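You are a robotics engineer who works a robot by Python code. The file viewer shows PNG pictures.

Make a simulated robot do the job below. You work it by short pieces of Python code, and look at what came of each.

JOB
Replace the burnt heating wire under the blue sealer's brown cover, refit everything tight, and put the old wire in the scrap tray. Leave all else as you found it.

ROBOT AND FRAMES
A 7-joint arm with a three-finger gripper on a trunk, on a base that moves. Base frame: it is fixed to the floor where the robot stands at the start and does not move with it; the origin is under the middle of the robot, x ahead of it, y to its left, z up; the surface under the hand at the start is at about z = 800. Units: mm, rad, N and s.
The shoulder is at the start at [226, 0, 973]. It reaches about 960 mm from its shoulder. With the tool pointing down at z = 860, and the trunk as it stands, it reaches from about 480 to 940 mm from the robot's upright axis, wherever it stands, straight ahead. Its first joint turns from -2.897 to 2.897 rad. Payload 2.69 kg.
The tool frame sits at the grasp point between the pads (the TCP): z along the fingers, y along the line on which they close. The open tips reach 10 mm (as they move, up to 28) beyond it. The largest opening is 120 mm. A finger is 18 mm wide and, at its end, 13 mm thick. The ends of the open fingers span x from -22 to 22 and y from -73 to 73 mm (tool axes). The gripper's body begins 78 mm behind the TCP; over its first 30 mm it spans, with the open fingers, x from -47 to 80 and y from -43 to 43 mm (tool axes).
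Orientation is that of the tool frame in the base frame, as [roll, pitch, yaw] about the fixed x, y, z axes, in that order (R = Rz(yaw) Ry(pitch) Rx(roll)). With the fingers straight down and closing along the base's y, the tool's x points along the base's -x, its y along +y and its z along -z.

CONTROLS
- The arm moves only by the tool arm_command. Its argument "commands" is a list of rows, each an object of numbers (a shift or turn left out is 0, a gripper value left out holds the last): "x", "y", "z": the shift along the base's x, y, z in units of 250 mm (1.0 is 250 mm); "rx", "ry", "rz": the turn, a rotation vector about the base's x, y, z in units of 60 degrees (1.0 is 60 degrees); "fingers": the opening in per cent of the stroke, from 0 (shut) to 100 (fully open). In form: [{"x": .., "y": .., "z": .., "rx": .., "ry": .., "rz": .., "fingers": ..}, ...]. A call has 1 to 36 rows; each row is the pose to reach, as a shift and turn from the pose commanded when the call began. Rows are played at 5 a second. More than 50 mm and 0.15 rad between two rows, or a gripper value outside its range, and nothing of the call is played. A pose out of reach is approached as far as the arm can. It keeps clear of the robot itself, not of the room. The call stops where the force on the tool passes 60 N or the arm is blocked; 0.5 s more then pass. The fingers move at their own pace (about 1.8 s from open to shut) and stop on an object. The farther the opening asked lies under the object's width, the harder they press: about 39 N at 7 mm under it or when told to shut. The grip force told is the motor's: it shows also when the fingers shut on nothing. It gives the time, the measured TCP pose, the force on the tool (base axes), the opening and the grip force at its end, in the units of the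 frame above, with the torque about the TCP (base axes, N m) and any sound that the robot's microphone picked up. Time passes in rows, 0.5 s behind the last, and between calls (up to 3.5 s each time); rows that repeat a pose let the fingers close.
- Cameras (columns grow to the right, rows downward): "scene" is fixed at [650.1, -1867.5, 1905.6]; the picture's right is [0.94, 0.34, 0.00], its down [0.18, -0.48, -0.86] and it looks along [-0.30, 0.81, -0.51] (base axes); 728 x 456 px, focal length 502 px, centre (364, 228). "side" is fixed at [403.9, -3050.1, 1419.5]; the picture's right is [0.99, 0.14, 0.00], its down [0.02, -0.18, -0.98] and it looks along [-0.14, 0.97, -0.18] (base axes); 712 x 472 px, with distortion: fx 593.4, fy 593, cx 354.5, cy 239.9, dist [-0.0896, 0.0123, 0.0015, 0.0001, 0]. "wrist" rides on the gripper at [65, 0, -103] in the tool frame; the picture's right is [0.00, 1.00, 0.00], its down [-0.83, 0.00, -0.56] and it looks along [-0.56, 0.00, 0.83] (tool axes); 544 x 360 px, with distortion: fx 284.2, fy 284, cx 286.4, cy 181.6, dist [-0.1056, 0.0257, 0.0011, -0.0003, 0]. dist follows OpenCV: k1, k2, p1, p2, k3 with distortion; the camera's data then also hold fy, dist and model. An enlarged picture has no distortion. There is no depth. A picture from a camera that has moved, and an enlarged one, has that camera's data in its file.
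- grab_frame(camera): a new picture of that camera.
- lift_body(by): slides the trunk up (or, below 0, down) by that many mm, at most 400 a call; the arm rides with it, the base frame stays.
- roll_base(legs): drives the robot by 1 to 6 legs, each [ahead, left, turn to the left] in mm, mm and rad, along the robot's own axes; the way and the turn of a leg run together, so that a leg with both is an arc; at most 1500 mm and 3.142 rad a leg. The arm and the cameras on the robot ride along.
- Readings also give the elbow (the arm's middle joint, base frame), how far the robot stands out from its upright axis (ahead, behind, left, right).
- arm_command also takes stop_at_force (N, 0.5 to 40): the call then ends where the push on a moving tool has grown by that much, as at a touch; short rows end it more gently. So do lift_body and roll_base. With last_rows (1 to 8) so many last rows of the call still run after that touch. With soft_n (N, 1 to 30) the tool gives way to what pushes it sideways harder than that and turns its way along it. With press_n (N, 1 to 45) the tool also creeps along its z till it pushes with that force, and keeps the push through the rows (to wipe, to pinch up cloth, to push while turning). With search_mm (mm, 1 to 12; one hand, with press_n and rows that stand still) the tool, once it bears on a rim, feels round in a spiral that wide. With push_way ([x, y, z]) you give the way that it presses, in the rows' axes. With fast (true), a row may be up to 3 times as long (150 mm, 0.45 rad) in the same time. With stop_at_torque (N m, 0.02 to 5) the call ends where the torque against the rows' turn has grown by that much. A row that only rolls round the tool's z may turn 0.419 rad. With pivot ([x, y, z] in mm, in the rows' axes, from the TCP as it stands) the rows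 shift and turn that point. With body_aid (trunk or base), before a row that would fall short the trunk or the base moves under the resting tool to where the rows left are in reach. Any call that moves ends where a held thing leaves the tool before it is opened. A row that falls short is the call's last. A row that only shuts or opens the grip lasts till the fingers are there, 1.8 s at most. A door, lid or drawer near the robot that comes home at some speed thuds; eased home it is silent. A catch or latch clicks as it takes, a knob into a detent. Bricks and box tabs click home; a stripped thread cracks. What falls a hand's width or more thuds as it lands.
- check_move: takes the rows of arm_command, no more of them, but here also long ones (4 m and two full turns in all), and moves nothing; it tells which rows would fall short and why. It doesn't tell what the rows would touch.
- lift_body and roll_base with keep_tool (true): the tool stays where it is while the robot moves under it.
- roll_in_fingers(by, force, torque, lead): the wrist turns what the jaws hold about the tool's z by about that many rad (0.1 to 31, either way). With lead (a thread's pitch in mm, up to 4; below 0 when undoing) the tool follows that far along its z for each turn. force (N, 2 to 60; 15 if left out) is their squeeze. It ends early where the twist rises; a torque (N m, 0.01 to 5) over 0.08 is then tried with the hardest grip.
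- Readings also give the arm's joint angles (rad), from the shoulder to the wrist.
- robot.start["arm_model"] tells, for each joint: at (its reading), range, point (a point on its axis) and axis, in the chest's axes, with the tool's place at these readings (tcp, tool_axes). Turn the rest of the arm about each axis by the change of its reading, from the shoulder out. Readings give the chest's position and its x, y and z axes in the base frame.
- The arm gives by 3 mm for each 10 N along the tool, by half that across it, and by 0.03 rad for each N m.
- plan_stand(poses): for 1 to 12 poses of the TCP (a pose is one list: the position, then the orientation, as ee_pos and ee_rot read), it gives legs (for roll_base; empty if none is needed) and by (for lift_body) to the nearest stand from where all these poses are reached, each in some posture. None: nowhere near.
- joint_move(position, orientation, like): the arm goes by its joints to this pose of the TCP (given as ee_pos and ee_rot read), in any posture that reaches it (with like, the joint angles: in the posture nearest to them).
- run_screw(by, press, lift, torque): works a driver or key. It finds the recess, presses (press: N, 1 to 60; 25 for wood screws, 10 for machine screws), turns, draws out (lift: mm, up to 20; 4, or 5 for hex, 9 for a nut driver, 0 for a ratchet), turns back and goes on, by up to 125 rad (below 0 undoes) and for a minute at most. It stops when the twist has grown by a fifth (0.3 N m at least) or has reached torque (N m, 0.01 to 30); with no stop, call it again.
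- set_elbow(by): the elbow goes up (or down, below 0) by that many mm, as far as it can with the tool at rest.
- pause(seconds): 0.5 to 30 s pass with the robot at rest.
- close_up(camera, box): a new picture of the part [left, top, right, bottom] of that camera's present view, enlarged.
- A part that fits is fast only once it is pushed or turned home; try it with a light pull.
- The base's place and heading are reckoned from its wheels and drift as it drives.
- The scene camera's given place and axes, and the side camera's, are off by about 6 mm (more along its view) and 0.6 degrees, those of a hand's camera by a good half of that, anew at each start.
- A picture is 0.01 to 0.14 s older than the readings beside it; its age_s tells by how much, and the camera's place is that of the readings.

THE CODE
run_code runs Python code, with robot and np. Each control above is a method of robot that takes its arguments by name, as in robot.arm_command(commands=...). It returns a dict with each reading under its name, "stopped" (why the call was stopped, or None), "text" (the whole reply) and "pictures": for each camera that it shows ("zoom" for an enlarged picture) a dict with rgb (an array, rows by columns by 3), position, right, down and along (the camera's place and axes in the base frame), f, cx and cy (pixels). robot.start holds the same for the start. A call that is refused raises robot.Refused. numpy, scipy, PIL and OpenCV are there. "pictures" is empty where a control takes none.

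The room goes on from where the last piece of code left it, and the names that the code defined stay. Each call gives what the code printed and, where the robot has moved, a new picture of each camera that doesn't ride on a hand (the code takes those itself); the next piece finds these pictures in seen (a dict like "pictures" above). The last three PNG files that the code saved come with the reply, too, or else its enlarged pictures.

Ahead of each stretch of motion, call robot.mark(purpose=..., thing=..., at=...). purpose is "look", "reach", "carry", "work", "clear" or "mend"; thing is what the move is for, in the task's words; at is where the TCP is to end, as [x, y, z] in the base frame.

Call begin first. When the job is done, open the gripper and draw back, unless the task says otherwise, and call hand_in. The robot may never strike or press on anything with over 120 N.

Request:
begin()

```text
The code runs in /workdir/runs/start0.
clock: 0.0
ee_pos: [533.5, 158.2, 998.1]
ee_rot: [-3.141, -0.001, 3.139]
contact_force: [-0.3, -0.3, 0.9]
ft_torque: [-0.02, 0.0, 0.01]
gripper_width: 120.0
gripper_force: 0.1
joint angles: [0.696, 1.957, -1.031, 2.058, -0.96, 1.817, -1.593]
elbow: [496.6, -183.9, 1123.8]
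trunk travel left (down, up): [-550.0, 63.0]
robot x, y, heading: [1.2, -0.2, 0.004]
stands out: [591.0, 306.0, 306.0, 306.0]
chest position: [126.1, 0.5, 972.8]
chest axes: [[1.0, 0.0, 0.0], [0.0, 1.0, 0.0], [0.0, 0.0, 1.0]]
at 0 s; pictures: scene, side
```

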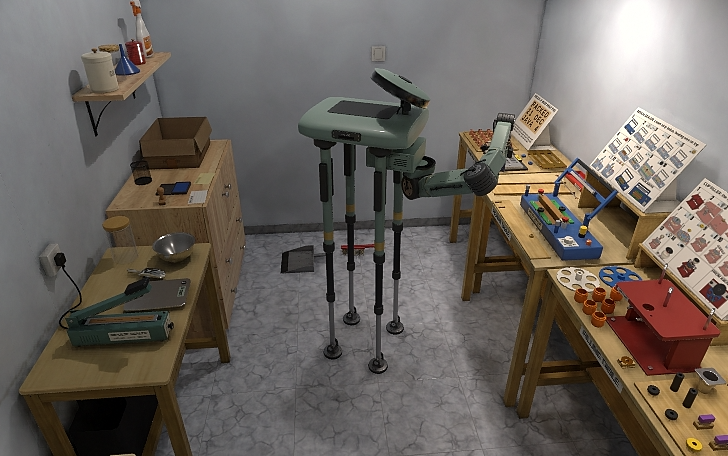

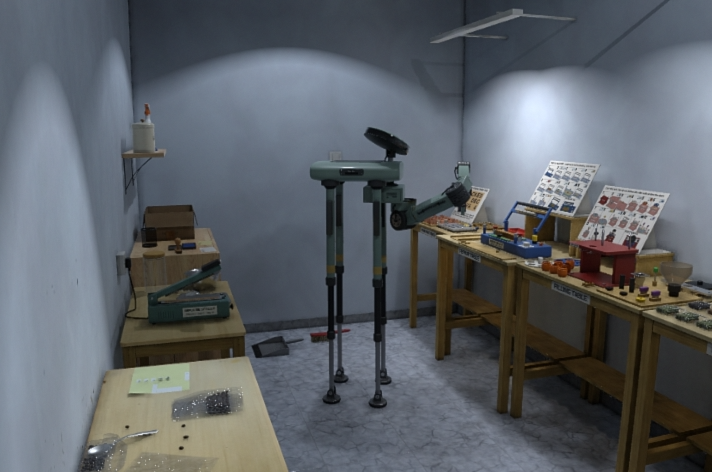

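```python
from PIL import Image
def save(p,name,s=1):
    im=Image.fromarray(np.asarray(p['rgb']).astype('uint8'))
    if s!=1: im=im.resize((int(im.width*s),int(im.height*s)),Image.LANCZOS)
    im.save(name)
a=robot.close_up(camera='scene',box=[500,150,640,270]); save(a['pictures']['zoom'],'a.png')
b=robot.close_up(camera='scene',box=[580,100,710,220]); save(b['pictures']['zoom'],'b.png')
c=robot.grab_frame(camera='wrist'); save(c['pictures']['wrist'],'c.png',2)
print(a['text']);print(c['text'])
print({k:v for k,v in c['pictures']['wrist'].items() if k!='rgb'})
print({k:v for k,v in a['pictures']['zoom'].items() if k!='rgb'}, a['pictures']['zoom']['rgb'].shape)
print(robot.start['arm_model'])
```

```text
3.80 times; it has an f, cx and cy of its own
taken
{'position': array([ 468.5,  156.2, 1100.6]), 'right': array([-2.4e-03,  1.0e+00,  5.0e-04]), 'down': array([0.8312, 0.0016, 0.556 ]), 'along': array([ 0.556 ,  0.0017, -0.8312]), 'f': 284.2, 'cx': 286.4, 'cy': 181.6, 'fy': 284.0, 'dist': array([-0.1056,  0.0257,  0.0011, -0.0003,  0.    ]), 'model': 'radial', 'age_s': 0.108}
{'position': array([  650.1, -1867.5,  1905.6]), 'right': array([0.9389, 0.3442, 0.    ]), 'down': array([ 0.1758, -0.4796, -0.8597]), 'along': array([-0.2959,  0.8072, -0.5108]), 'f': 1905.9, 'cx': -418.8, 'cy': 296.4, 'age_s': 0.108} (456, 728, 3)
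{'at': [0.69586, 1.95704, -1.03097, 2.05757, -0.9608, 1.81724, -1.59331], 'range': [[-2.86234, 2.86234], [-1.15192, 2.16421], [-2.56563, 2.56563], [0.03491, 2.56563], [-2.86234, 2.86234], [-2.00713, 2.00713], [-3.00197, 3.00197]], 'point': [[100.0, 0.0, 100.0], [100.0, 0.0, 0.0], [176.8, -64.1, 40.7], [370.1, -186.2, 152.4], [401.5, -80.1, 200.2], [406.9, 157.2, 260.1], [406.9, 157.3, 190.1]], 'axis': [[0.0, 0.0, -1.0], [-0.641, -0.7675, 0.0], [0.711, -0.5938, 0.3767], [-0.5775, -0.1873, 0.7946], [0.0222, 0.9694, 0.2446], [-0.9997, 0.0229, -0.0002], [0.0002, 0.0006, -1.0]], 'slides': [False, False, False, False, False, False, False], 'tcp': [406.9, 157.4, 24.7], 'tool_axes': [[-1.0, 0.0004, -0.0002], [0.0004, 1.0, 0.0006], [0.0002, 0.0006, -1.0]]}
at 0 s; pictures: a.png, b.png, c.png
```

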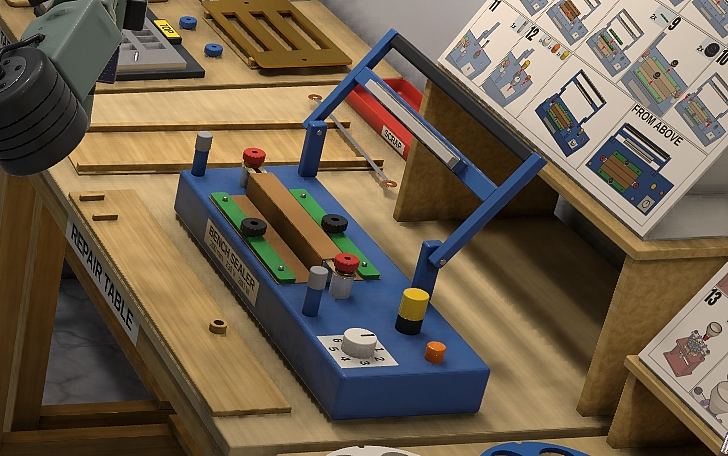

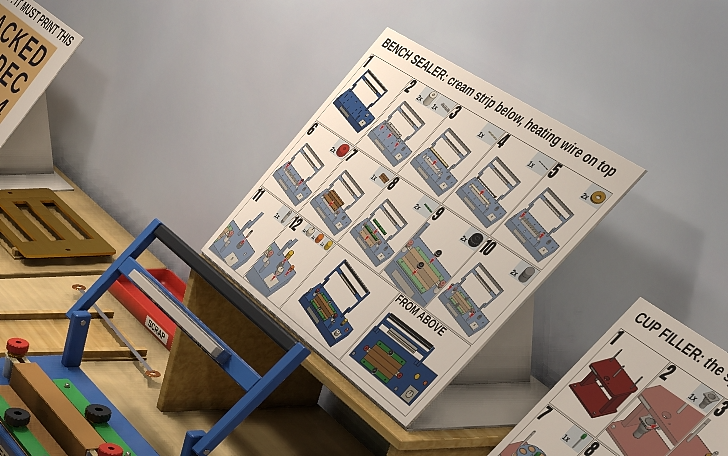

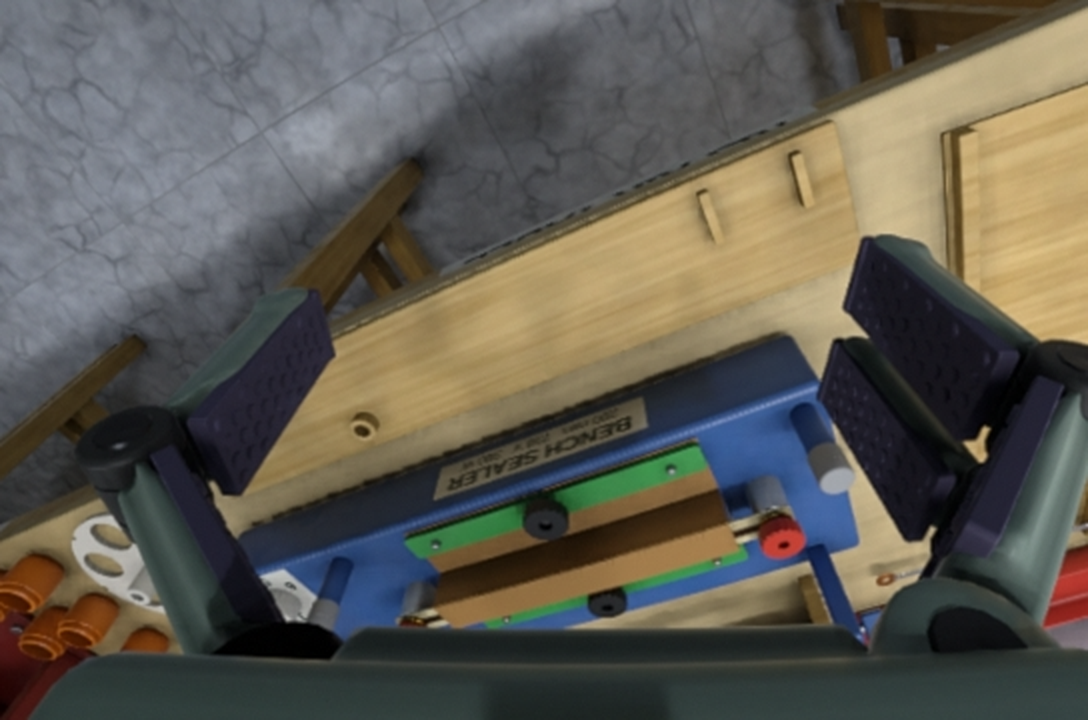

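```python
import cv2
def zoom(cam,box,name=None,s=1):
    r=robot.close_up(camera=cam,box=[int(round(x)) for x in box]); p=r['pictures']['zoom']
    if name: save(p,name,s)
    return p
z1=zoom('scene',[610,108,700,170],'a.png',2)
z2=zoom('scene',[585,135,675,200],'b.png',2)
z3=zoom('side',[520,155,610,220],'c.png',2)
```

```text
at 0 s; pictures: a.png, b.png, c.png
```

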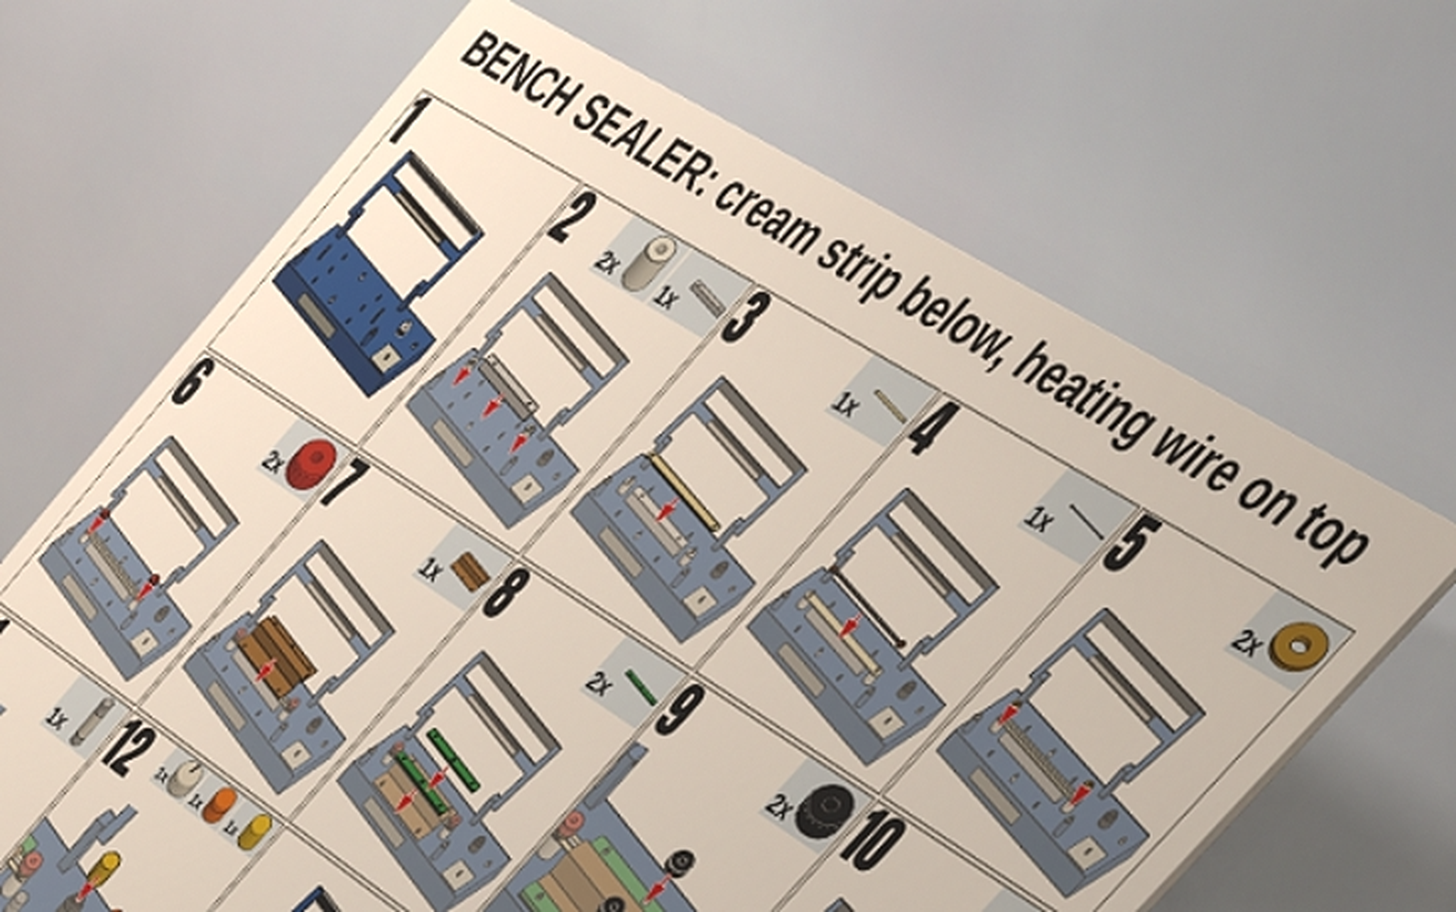

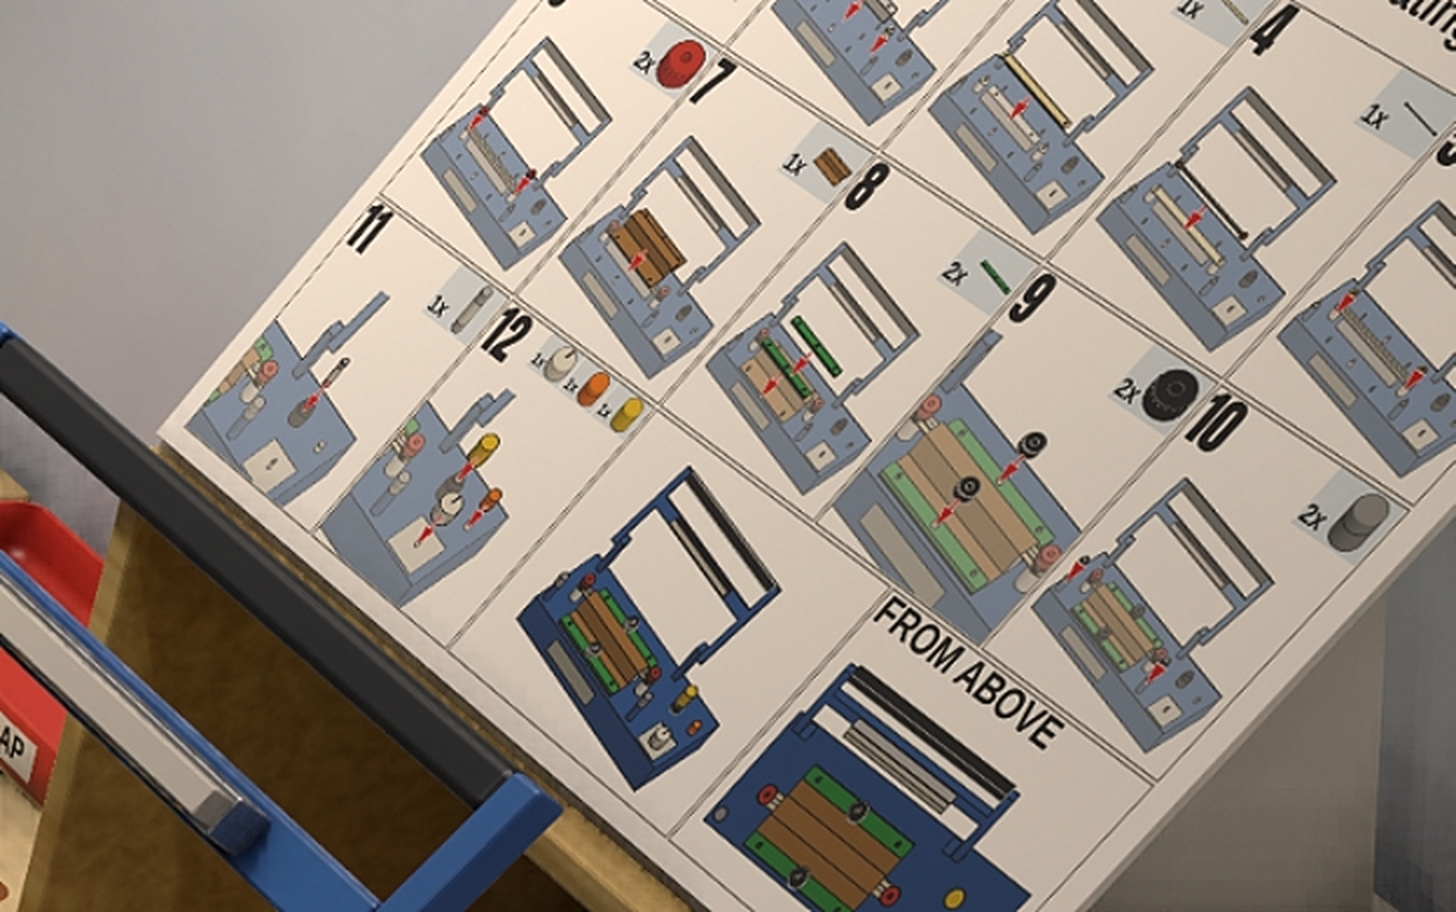

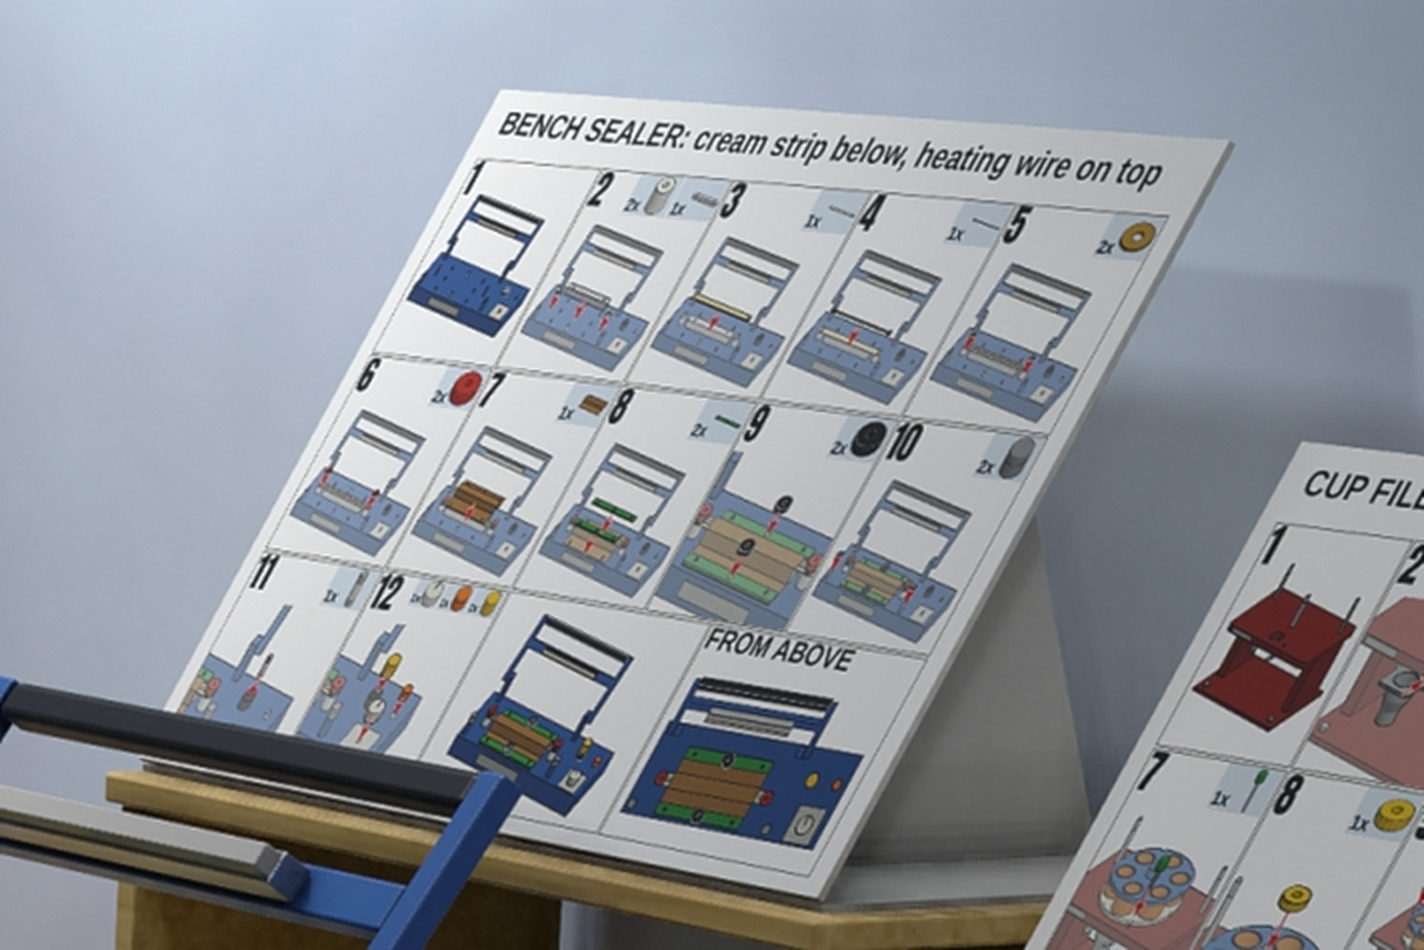

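```python
z1=zoom('scene',[525,180,585,235],'a.png',2)
z2=zoom('scene',[495,150,600,215],'b.png',2)
z3=zoom('side',[470,210,560,270],'c.png',2)
```

```text
at 0 s; pictures: a.png, b.png, c.png
```

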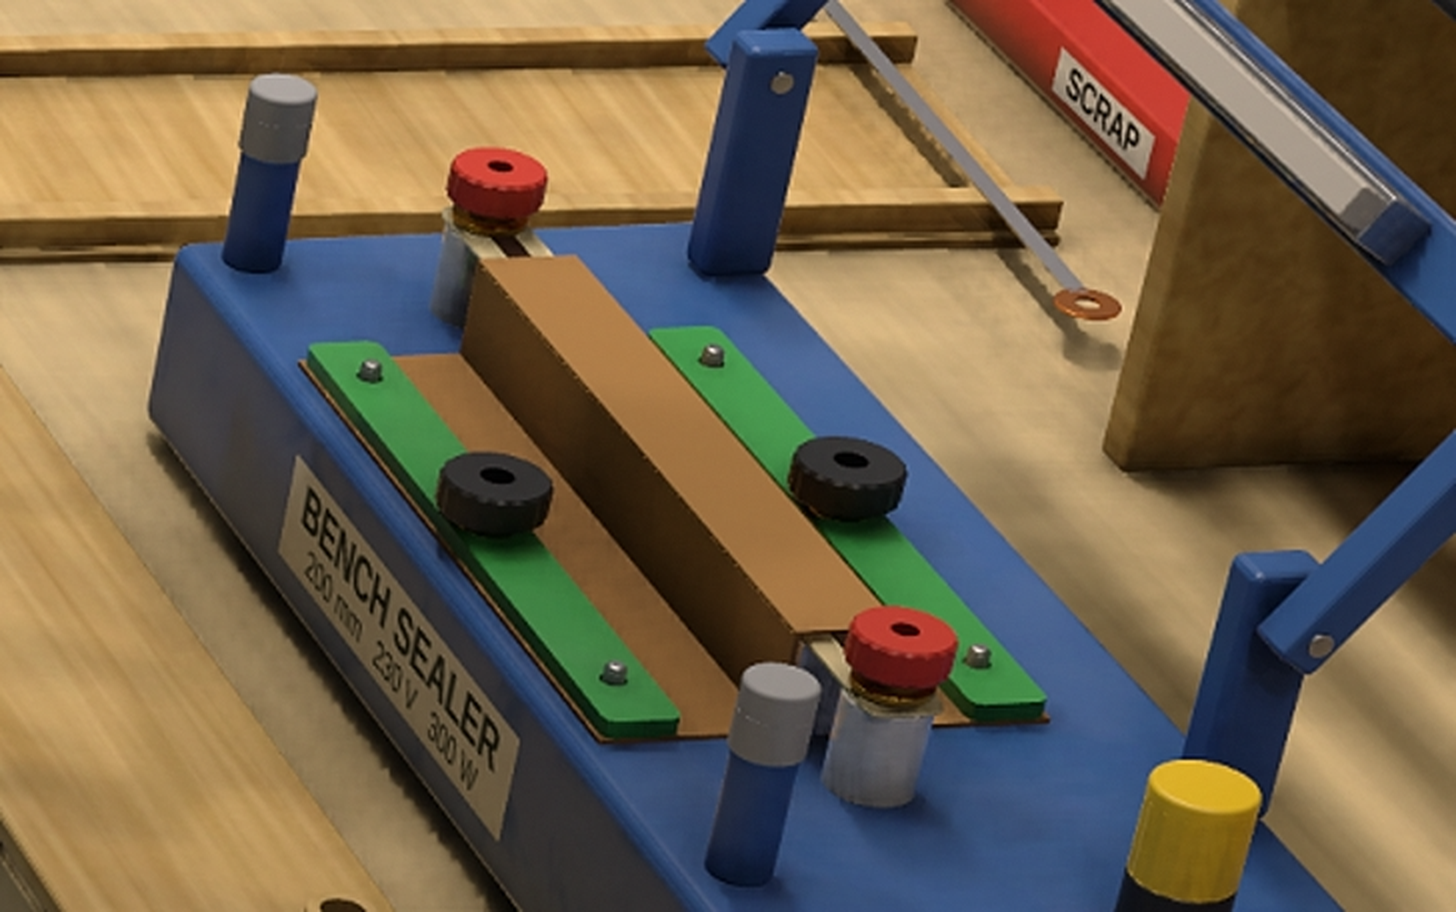

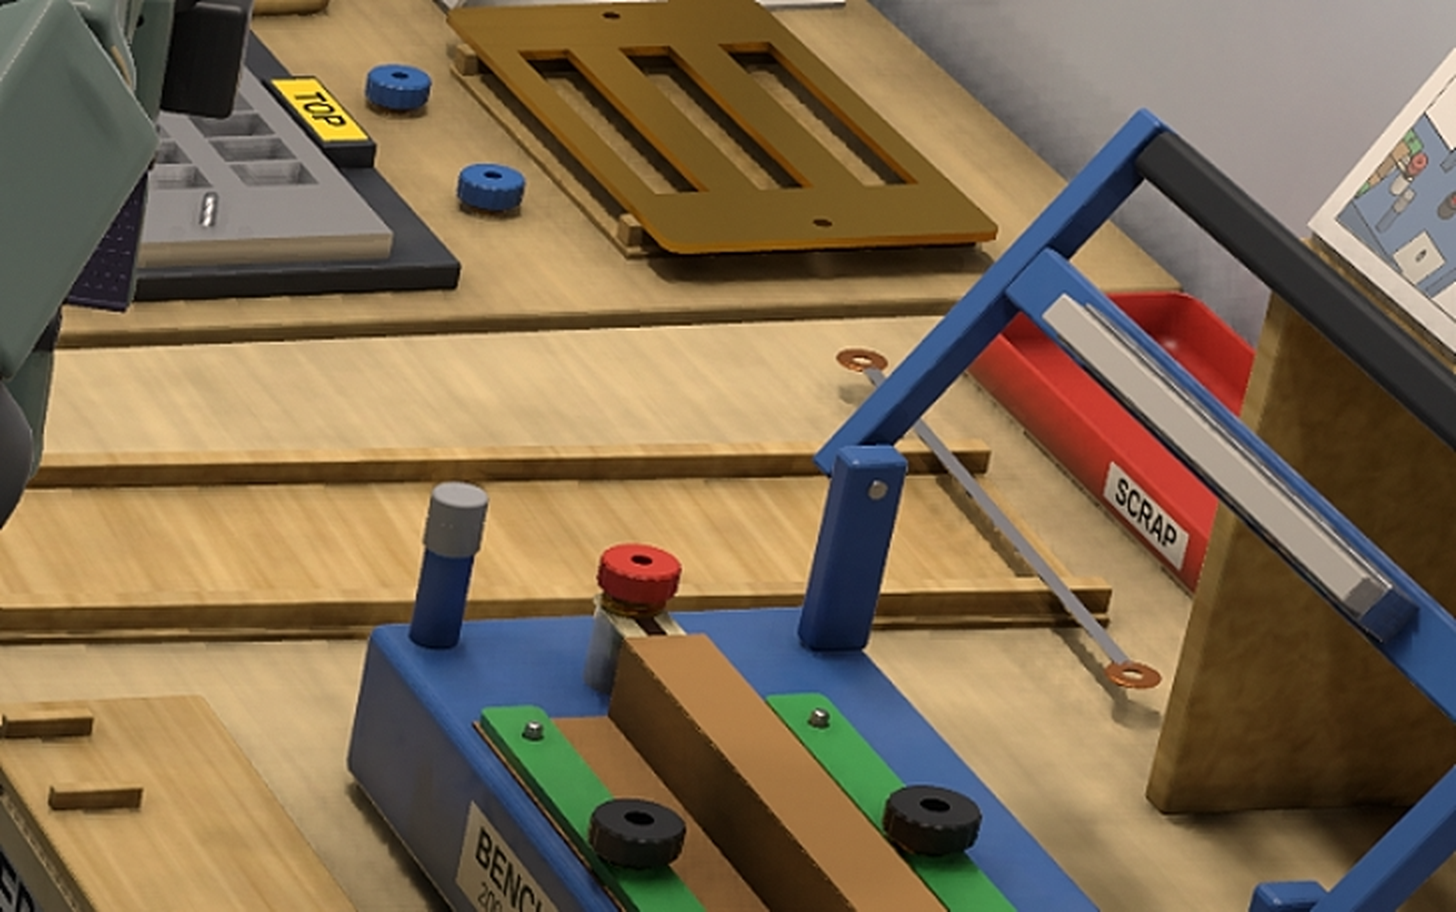

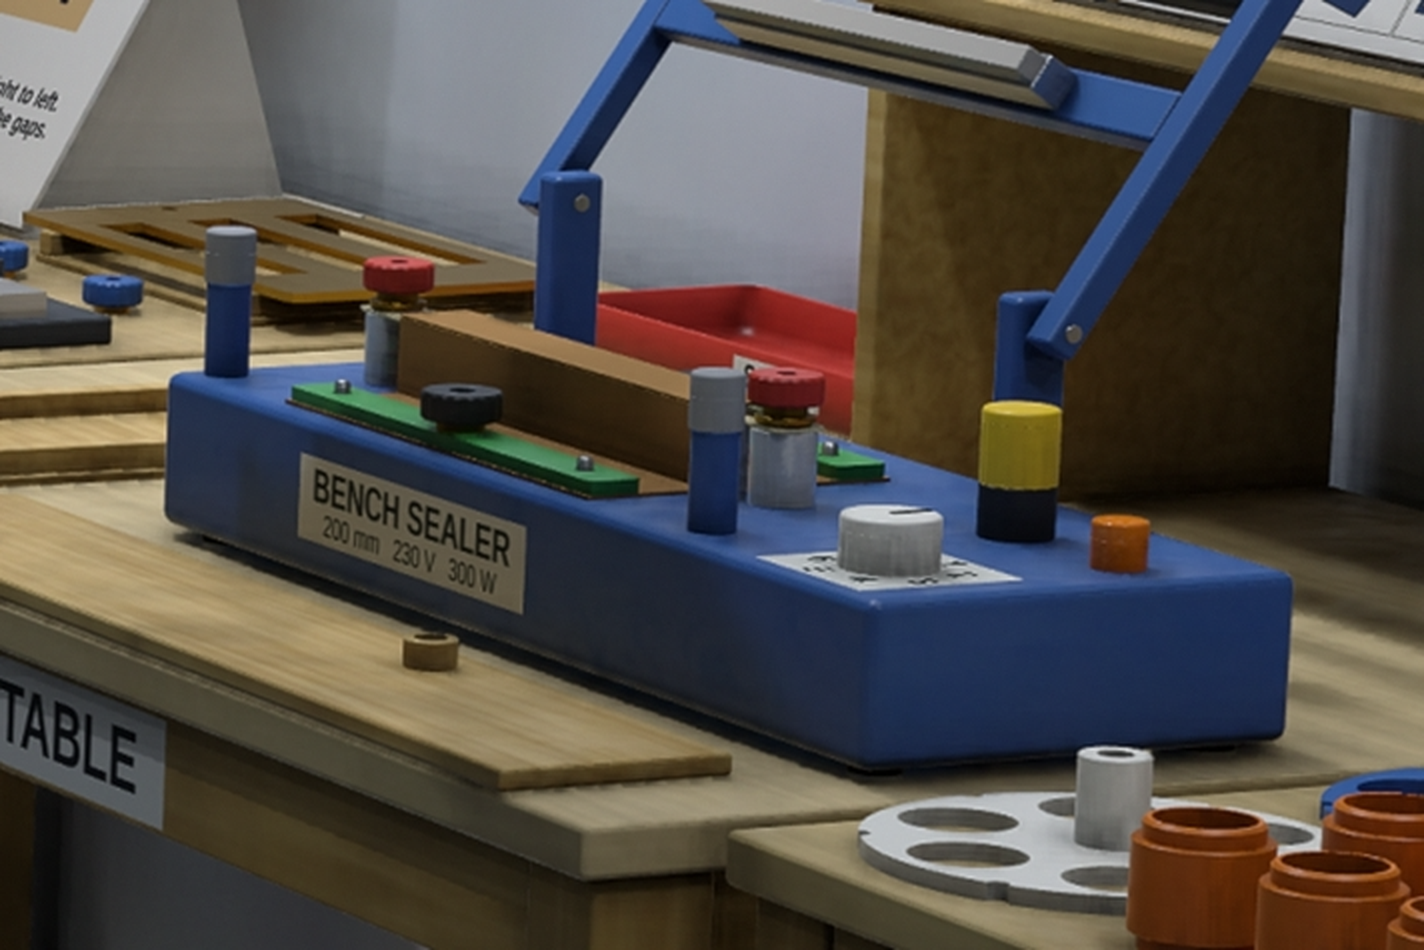

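```python
w1=zoom('wrist',[300,190,440,320],'a.png',2)
w2=zoom('wrist',[170,200,330,320],'b.png',2)
w3=zoom('wrist',[320,30,544,180],'c.png',2)
print(w1['rgb'].shape,{k:v for k,v in w1.items() if k!='rgb'})
```

```text
(358, 544, 3) {'position': array([ 468.5,  156.2, 1100.6]), 'right': array([-2.4e-03,  1.0e+00,  5.0e-04]), 'down': array([0.8312, 0.0016, 0.556 ]), 'along': array([ 0.556 ,  0.0017, -0.8312]), 'f': 740.8, 'cx': 42.9, 'cy': -22.1, 'age_s': 0.108}
at 0 s; pictures: a.png, b.png, c.png
```

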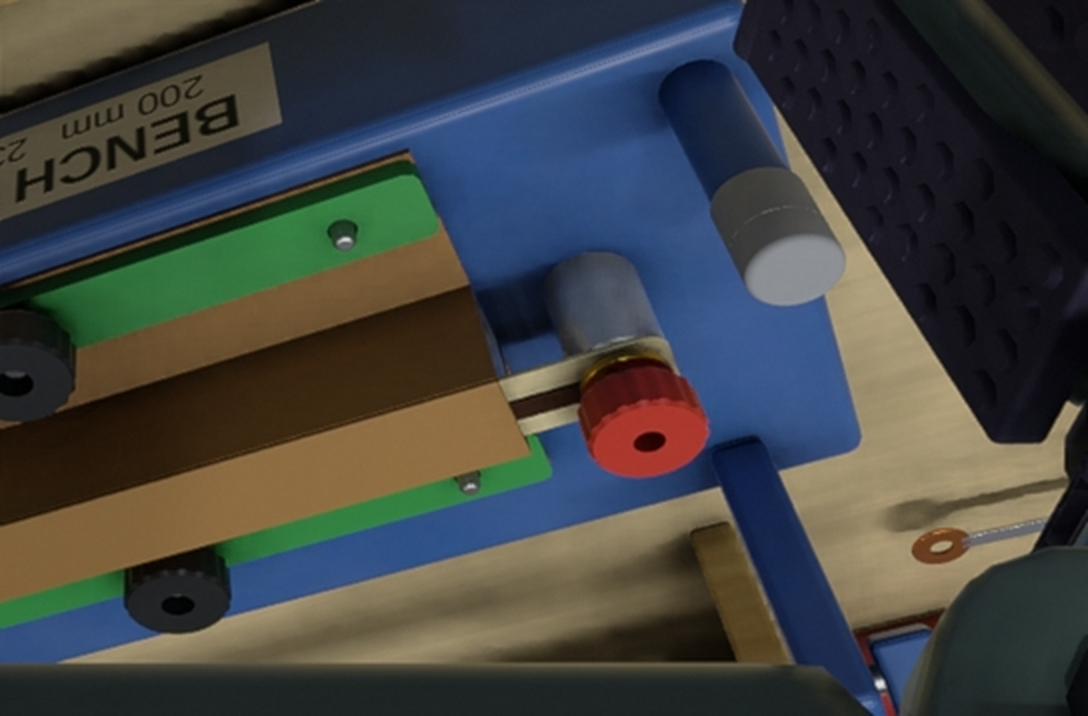

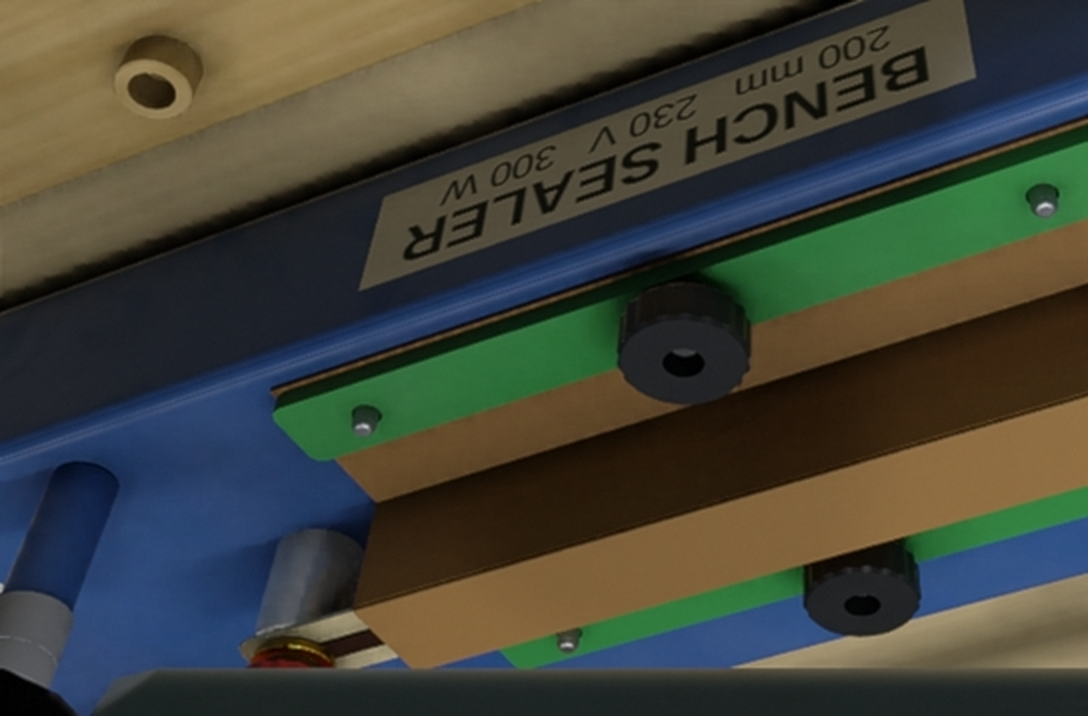

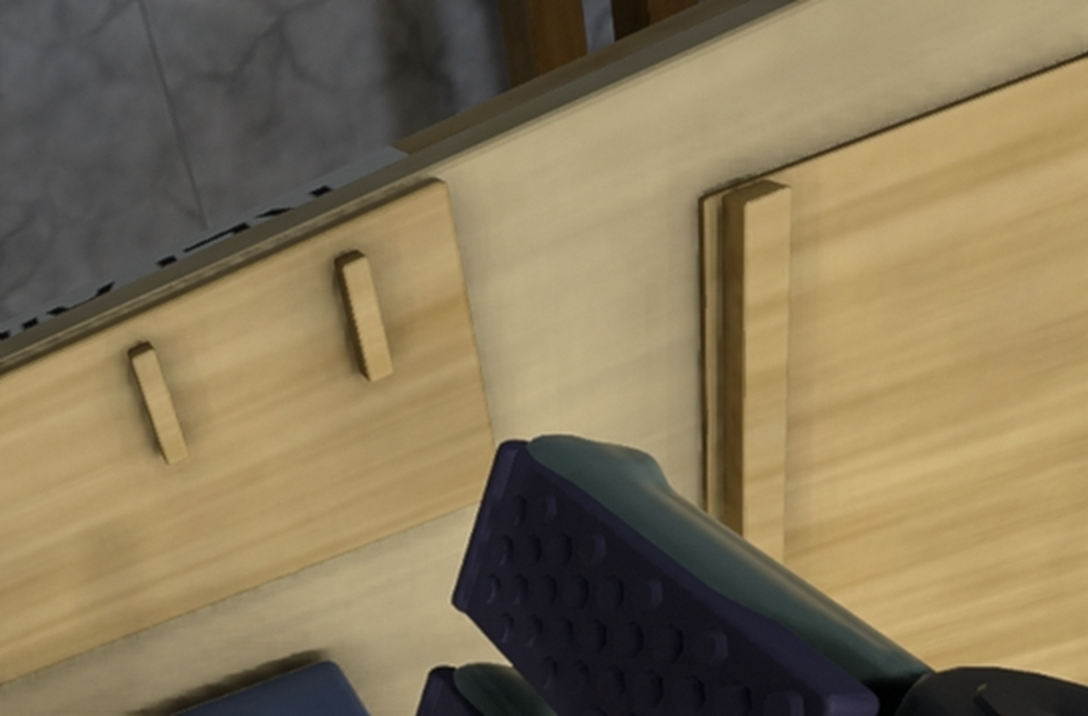

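```python
def ray(p,u,v,s=1):
    # pixel in image saved at scale s
    u=(u+0.5)/s-0.5; v=(v+0.5)/s-0.5
    fy=p.get('fy',p['f'])
    if 'dist' in p and p['dist'] is not None:
        K=np.array([[p['f'],0,p['cx']],[0,fy,p['cy']],[0,0,1]])
        x,y=cv2.undistortPoints(np.array([[[u,v]]],float),K,np.array(p['dist'],float))[0,0]
    else: x=(u-p['cx'])/p['f']; y=(v-p['cy'])/fy
    d=np.array(p['along'])+x*np.array(p['right'])+y*np.array(p['down'])
    return np.array(p['position'],float),d/np.linalg.norm(d)
def tri(rs):
    A=np.zeros((3,3));b=np.zeros(3)
    for o,d in rs:
        M=np.eye(3)-np.outer(d,d);A+=M;b+=M@o
    X=np.linalg.solve(A,b)
    return X,[round(float(np.linalg.norm((np.eye(3)-np.outer(d,d))@(X-o))),1) for o,d in rs]
def onz(r,z):
    o,d=r; return o+d*(z-o[2])/d[2]
def proj(p,X,s=1):
    d=np.array(X,float)-p['position']; zc=d@p['along']; x=d@p['right']/zc; y=d@p['down']/zc
    if 'dist' in p and p['dist'] is not None:
        k1,k2,p1,p2,k3=p['dist']; r2=x*x+y*y; k=1+k1*r2+k2*r2*r2+k3*r2**3
        x,y=x*k+2*p1*x*y+p2*(r2+2*x*x), y*k+p1*(r2+2*y*y)+2*p2*x*y
    return np.array([(x*p['f']+p['cx']+.5)*s-.5,(y*p.get('fy',p['f'])+p['cy']+.5)*s-.5])
np.set_printoptions(precision=2,suppress=True,linewidth=150)
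obs={'redL':[(z1,499,165),(z3,398,261),(w1,650,441)],
'redR':[(z1,906,629),(z3,787,373)],
'blkF':[(z1,496,475),(z3,461,390),(w2,683,362)],
'blkB':[(z1,851,459),(w1,178,603)],
'pinFL':[(z1,371,367),(z3,342,382),(w1,344,240)],
'pinFR':[(z1,614,669),(z3,584,459),(w2,364,427)],
'pinBL':[(z1,712,351),(w1,470,486)],
'pinBR':[(z1,978,653),(z3,828,445),(w2,568,647)],
'bumpL':[(z1,282,89),(z3,230,231),(w1,794,268)],
'bumpR':[(z1,780,681),(z3,718,372)],
'eyeN':[(z1,1087,302),(w1,940,545)]}
for k,o in obs.items():
    print(k,*tri([ray(p,u,v,2) for p,u,v in o]))
    if len(o)==3: print('    scene+wrist',*tri([ray(p,u,v,2) for p,u,v in (o[0],o[2])]))
```

```text
redL [713.54 268.7  914.69] [14.5, 16.9, 5.1]
    scene+wrist [699.   263.03 921.04] [1.2, 1.2]
redR [820.39  37.91 917.75] [14.6, 14.6]
blkF [724.58 141.33 889.51] [14.1, 16.3, 3.8]
    scene+wrist [711.59 141.44 893.89] [1.3, 1.3]
blkB [794.89 179.4  892.74] [1.1, 1.1]
pinFL [690.73 210.17 880.44] [14.2, 16.5, 3.6]
    scene+wrist [677.78 207.44 886.36] [1.5, 1.5]
pinFR [758.8   71.4  877.85] [13.9, 16.0, 3.5]
    scene+wrist [746.34  73.57 880.78] [2.0, 2.0]
pinBL [760.22 245.77 885.21] [0.8, 0.8]
pinBR [843.39 110.03 877.48] [14.0, 16.2, 4.3]
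    scene+wrist [829.7  111.07 880.38] [0.3, 0.3]
bumpL [655.44 277.4  923.76] [14.3, 16.6, 4.3]
    scene+wrist [641.71 270.07 931.45] [0.3, 0.3]
bumpR [791.41 -15.42 926.39] [14.4, 14.4]
eyeN [861.99 413.98 833.41] [3.7, 3.7]
at 0 s; pictures: none, as the robot has not moved
```

```python
sc=robot.start['pictures']['scene'] if 'pictures' in robot.start else None
A=a['pictures']['zoom']; W=c['pictures']['wrist']
U=np.array([0.89,0.456,0]);V=np.array([-0.456,0.89,0]);C0=np.array([753,160,0.])
def uv(X): d=np.array(X)-C0; return np.array([d@U,d@V,X[2]])
for n,(p,u,v,s,z) in {'eyeN':(z2,1133,674,2,822),'eyeF':(z2,861,359,2,822),'rail1 end':(z2,1108,580,2,820),'rail2 end':(z2,988,441,2,820),
 'tray far back':(z2,1180,295,2,830),'tray near front':(z2,1195,592,2,800),'tray far front':(z2,965,370,2,800),'stand foot':(z2,1160,812,2,800),
 'plank LF':(W,832,120,2,806),'plank ring':(W,364,428,2,815),'plank ring sc':(A,218,323,1,815),'plank RB':(A,290,408,1,806),'plank RF':(A,213,412,1,806),'table RF':(A,228,448,1,800),
 'rail1 start':(W,968,127,2,820),'sealer RF top':(A,340,377,1,872),'sealer RB top':(A,490,368,1,872),'sealer LF top':(A,181,170,1,872),'sealer RF bot':(A,333,420,1,804)}.items():
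    X=onz(ray(p,u,v,s),z); print(n,X,uv(X))
print(uv([0,0,0]))
zz=zoom('scene',[545,150,625,230],'a.png',2)
zs=zoom('side',[480,190,570,260],'b.png',2)
```

```text
eyeN [866.42 446.53 822.  ] [231.6  203.29 822.  ]
eyeF [771.36 681.95 822.  ] [254.35 456.16 822.  ]
rail1 end [858.5  523.63 820.  ] [259.71 275.52 820.  ]
rail2 end [817.14 628.16 820.  ] [270.57 387.41 820.  ]
tray far back [880.76 764.25 830.  ] [389.24 479.52 830.  ]
tray near front [891.27 568.2  800.  ] [309.2  300.24 800.  ]
tray far front [810.93 736.82 800.  ] [314.59 486.96 800.  ]
stand foot [879.45 390.06 800.  ] [217.45 147.09 800.  ]
plank LF [518.23 286.03 806.  ] [-151.48  219.22  806.  ]
plank ring [711.2   17.81 815.  ] [-102.04 -107.49  815.  ]
plank ring sc [692.36  42.33 815.  ] [-107.63  -77.08  815.  ]
plank RB [774.67 -89.91 806.  ] [ -94.68 -232.3   806.  ]
plank RF [ 700.9  -124.74  806.  ] [-176.21 -229.66  806.  ]
table RF [ 720.19 -176.48  800.  ] [-182.64 -284.51  800.  ]
rail1 start [515.93 349.86 820.  ] [-124.42  277.08  820.  ]
sealer RF top [ 811.31 -122.11  872.  ] [ -76.75 -277.67  872.  ]
sealer RB top [951.57 -53.2  872.  ] [  79.51 -280.3   872.  ]
sealer LF top [622.58 290.26 872.  ] [-56.67 175.41 872.  ]
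sealer RF bot [817.04 -94.47 804.  ] [ -59.04 -255.68  804.  ]
[-743.13  200.97    0.  ]
at 0 s; pictures: a.png, b.png
```

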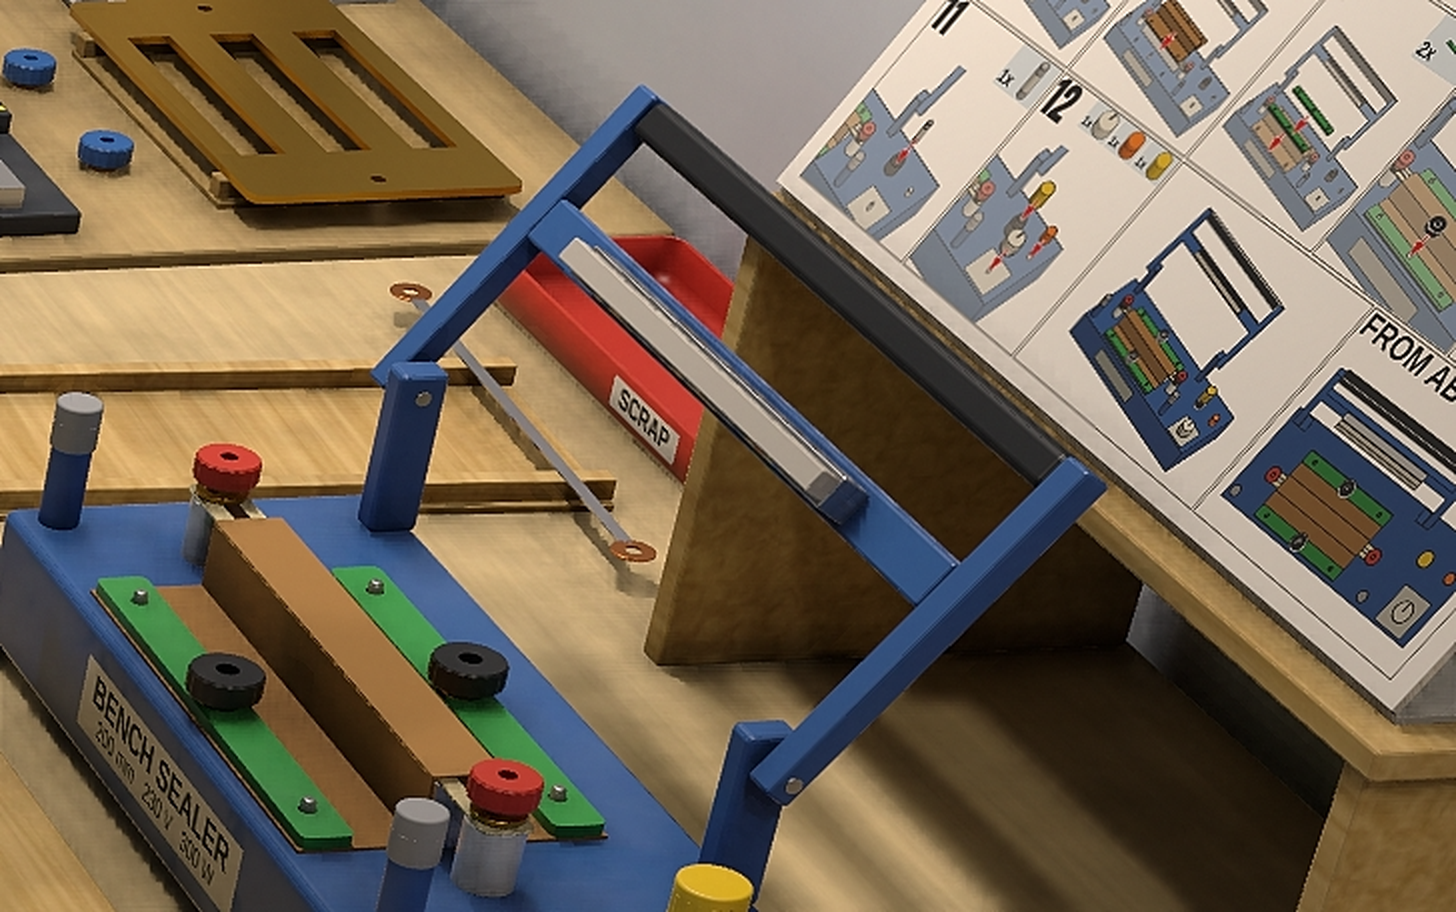

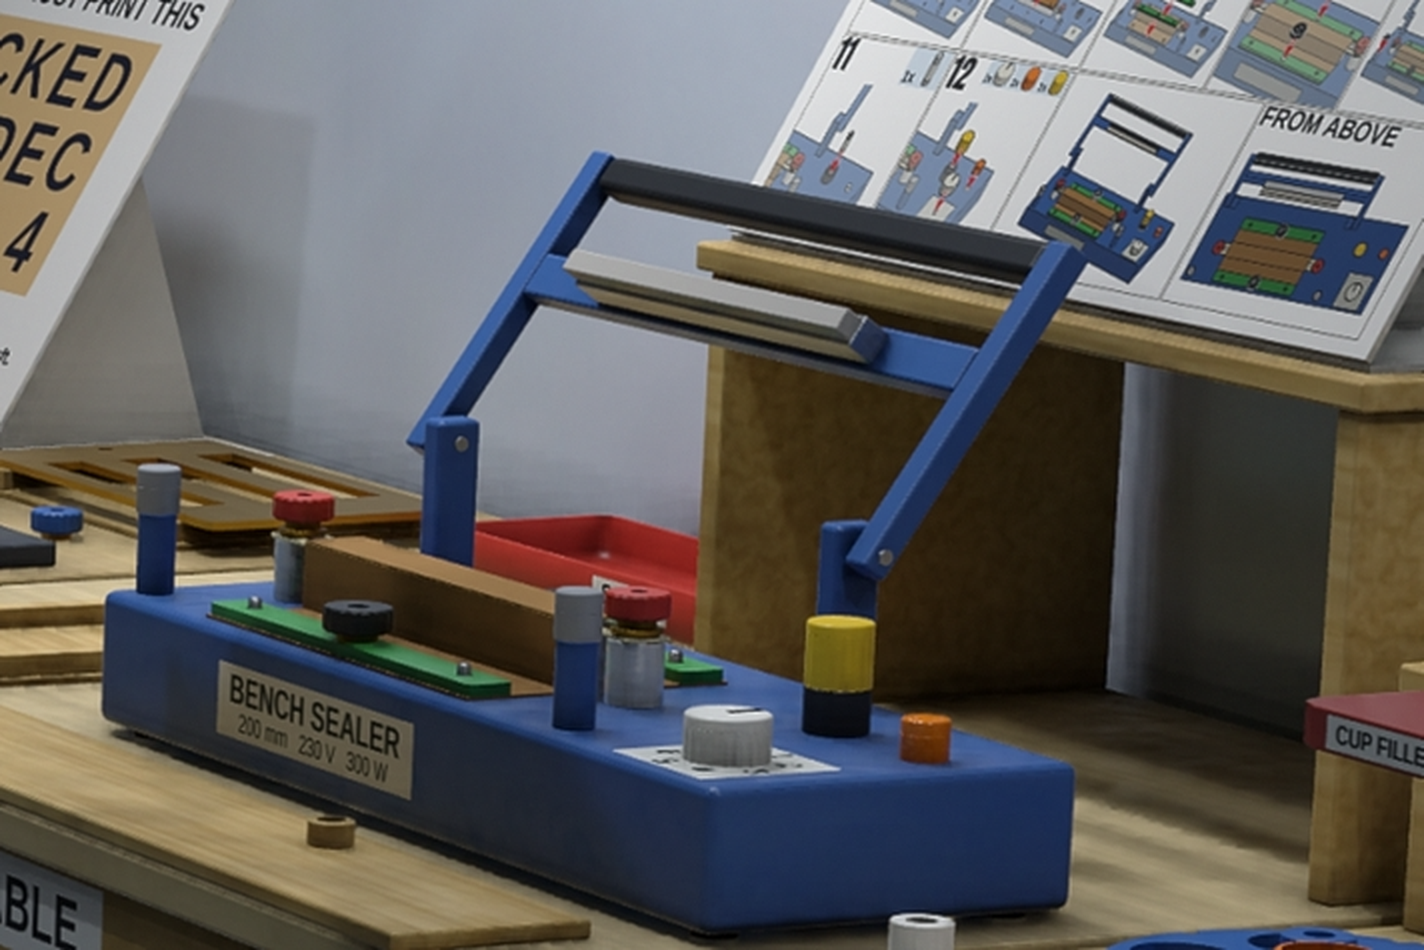

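```python
from scipy.spatial.transform import Rotation as Rot
th0=np.arctan2(U[1],U[0])
def xy(u,v,z): return np.array([*(C0+u*U+v*V)[:2],z])
def Rdown(psi): # tool down, tool x pointing to heading psi+pi
    return Rot.from_euler('xyz',[np.pi,0,np.pi+psi])
def pose(u,v,z,psi): return [*xy(u,v,z),*Rdown(psi).as_euler('xyz')]
P=[pose(-46,0,900,th0),pose(46,0,900,th0+np.pi/2),pose(0,-120,930,th0),pose(0,120,930,th0),pose(-120,-60,830,th0),pose(-120,100,830,th0),pose(240,330,840,th0+np.pi/2),pose(345,380,850,th0+np.pi/2),pose(-80,330,840,th0+np.pi/2),pose(345,380,950,th0+np.pi/2)]
r=robot.plan_stand(poses=[[float(x) for x in p] for p in P]); print(r['text'])
P2=[pose(-46,0,900,th0),pose(46,0,900,th0-np.pi/2),pose(0,-120,930,th0),pose(0,120,930,th0),pose(-120,-60,830,th0),pose(-120,100,830,th0),pose(240,330,840,th0-np.pi/2),pose(345,380,850,th0-np.pi/2),pose(-80,330,840,th0-np.pi/2),pose(345,380,950,th0-np.pi/2)]
r=robot.plan_stand(poses=[[float(x) for x in p] for p in P2]); print(r['text'])
print(robot.start.keys())
z_=zoom('scene',[440,90,560,210],'a.png',2)
z_2=zoom('side',[400,140,520,250],'b.png',2)
```

```text
legs: [[225.0, 150.0, 0.0], [0.0, 0.0, 0.524]]
by: -100.0
legs: [[225.0, 150.0, 0.0], [0.0, 0.0, 0.524]]
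by: -100.0
dict_keys(['stopped', 'text', 'clock', 'ee_pos', 'ee_rot', 'contact_force', 'ft_torque', 'gripper_width', 'gripper_force', 'joint angles', 'elbow', 'trunk travel left (down, up)', 'robot x, y, heading', 'stands out', 'chest position', 'chest axes', 'pictures', 'arm_model'])
at 0 s; pictures: scene, side, a.png, b.png
```

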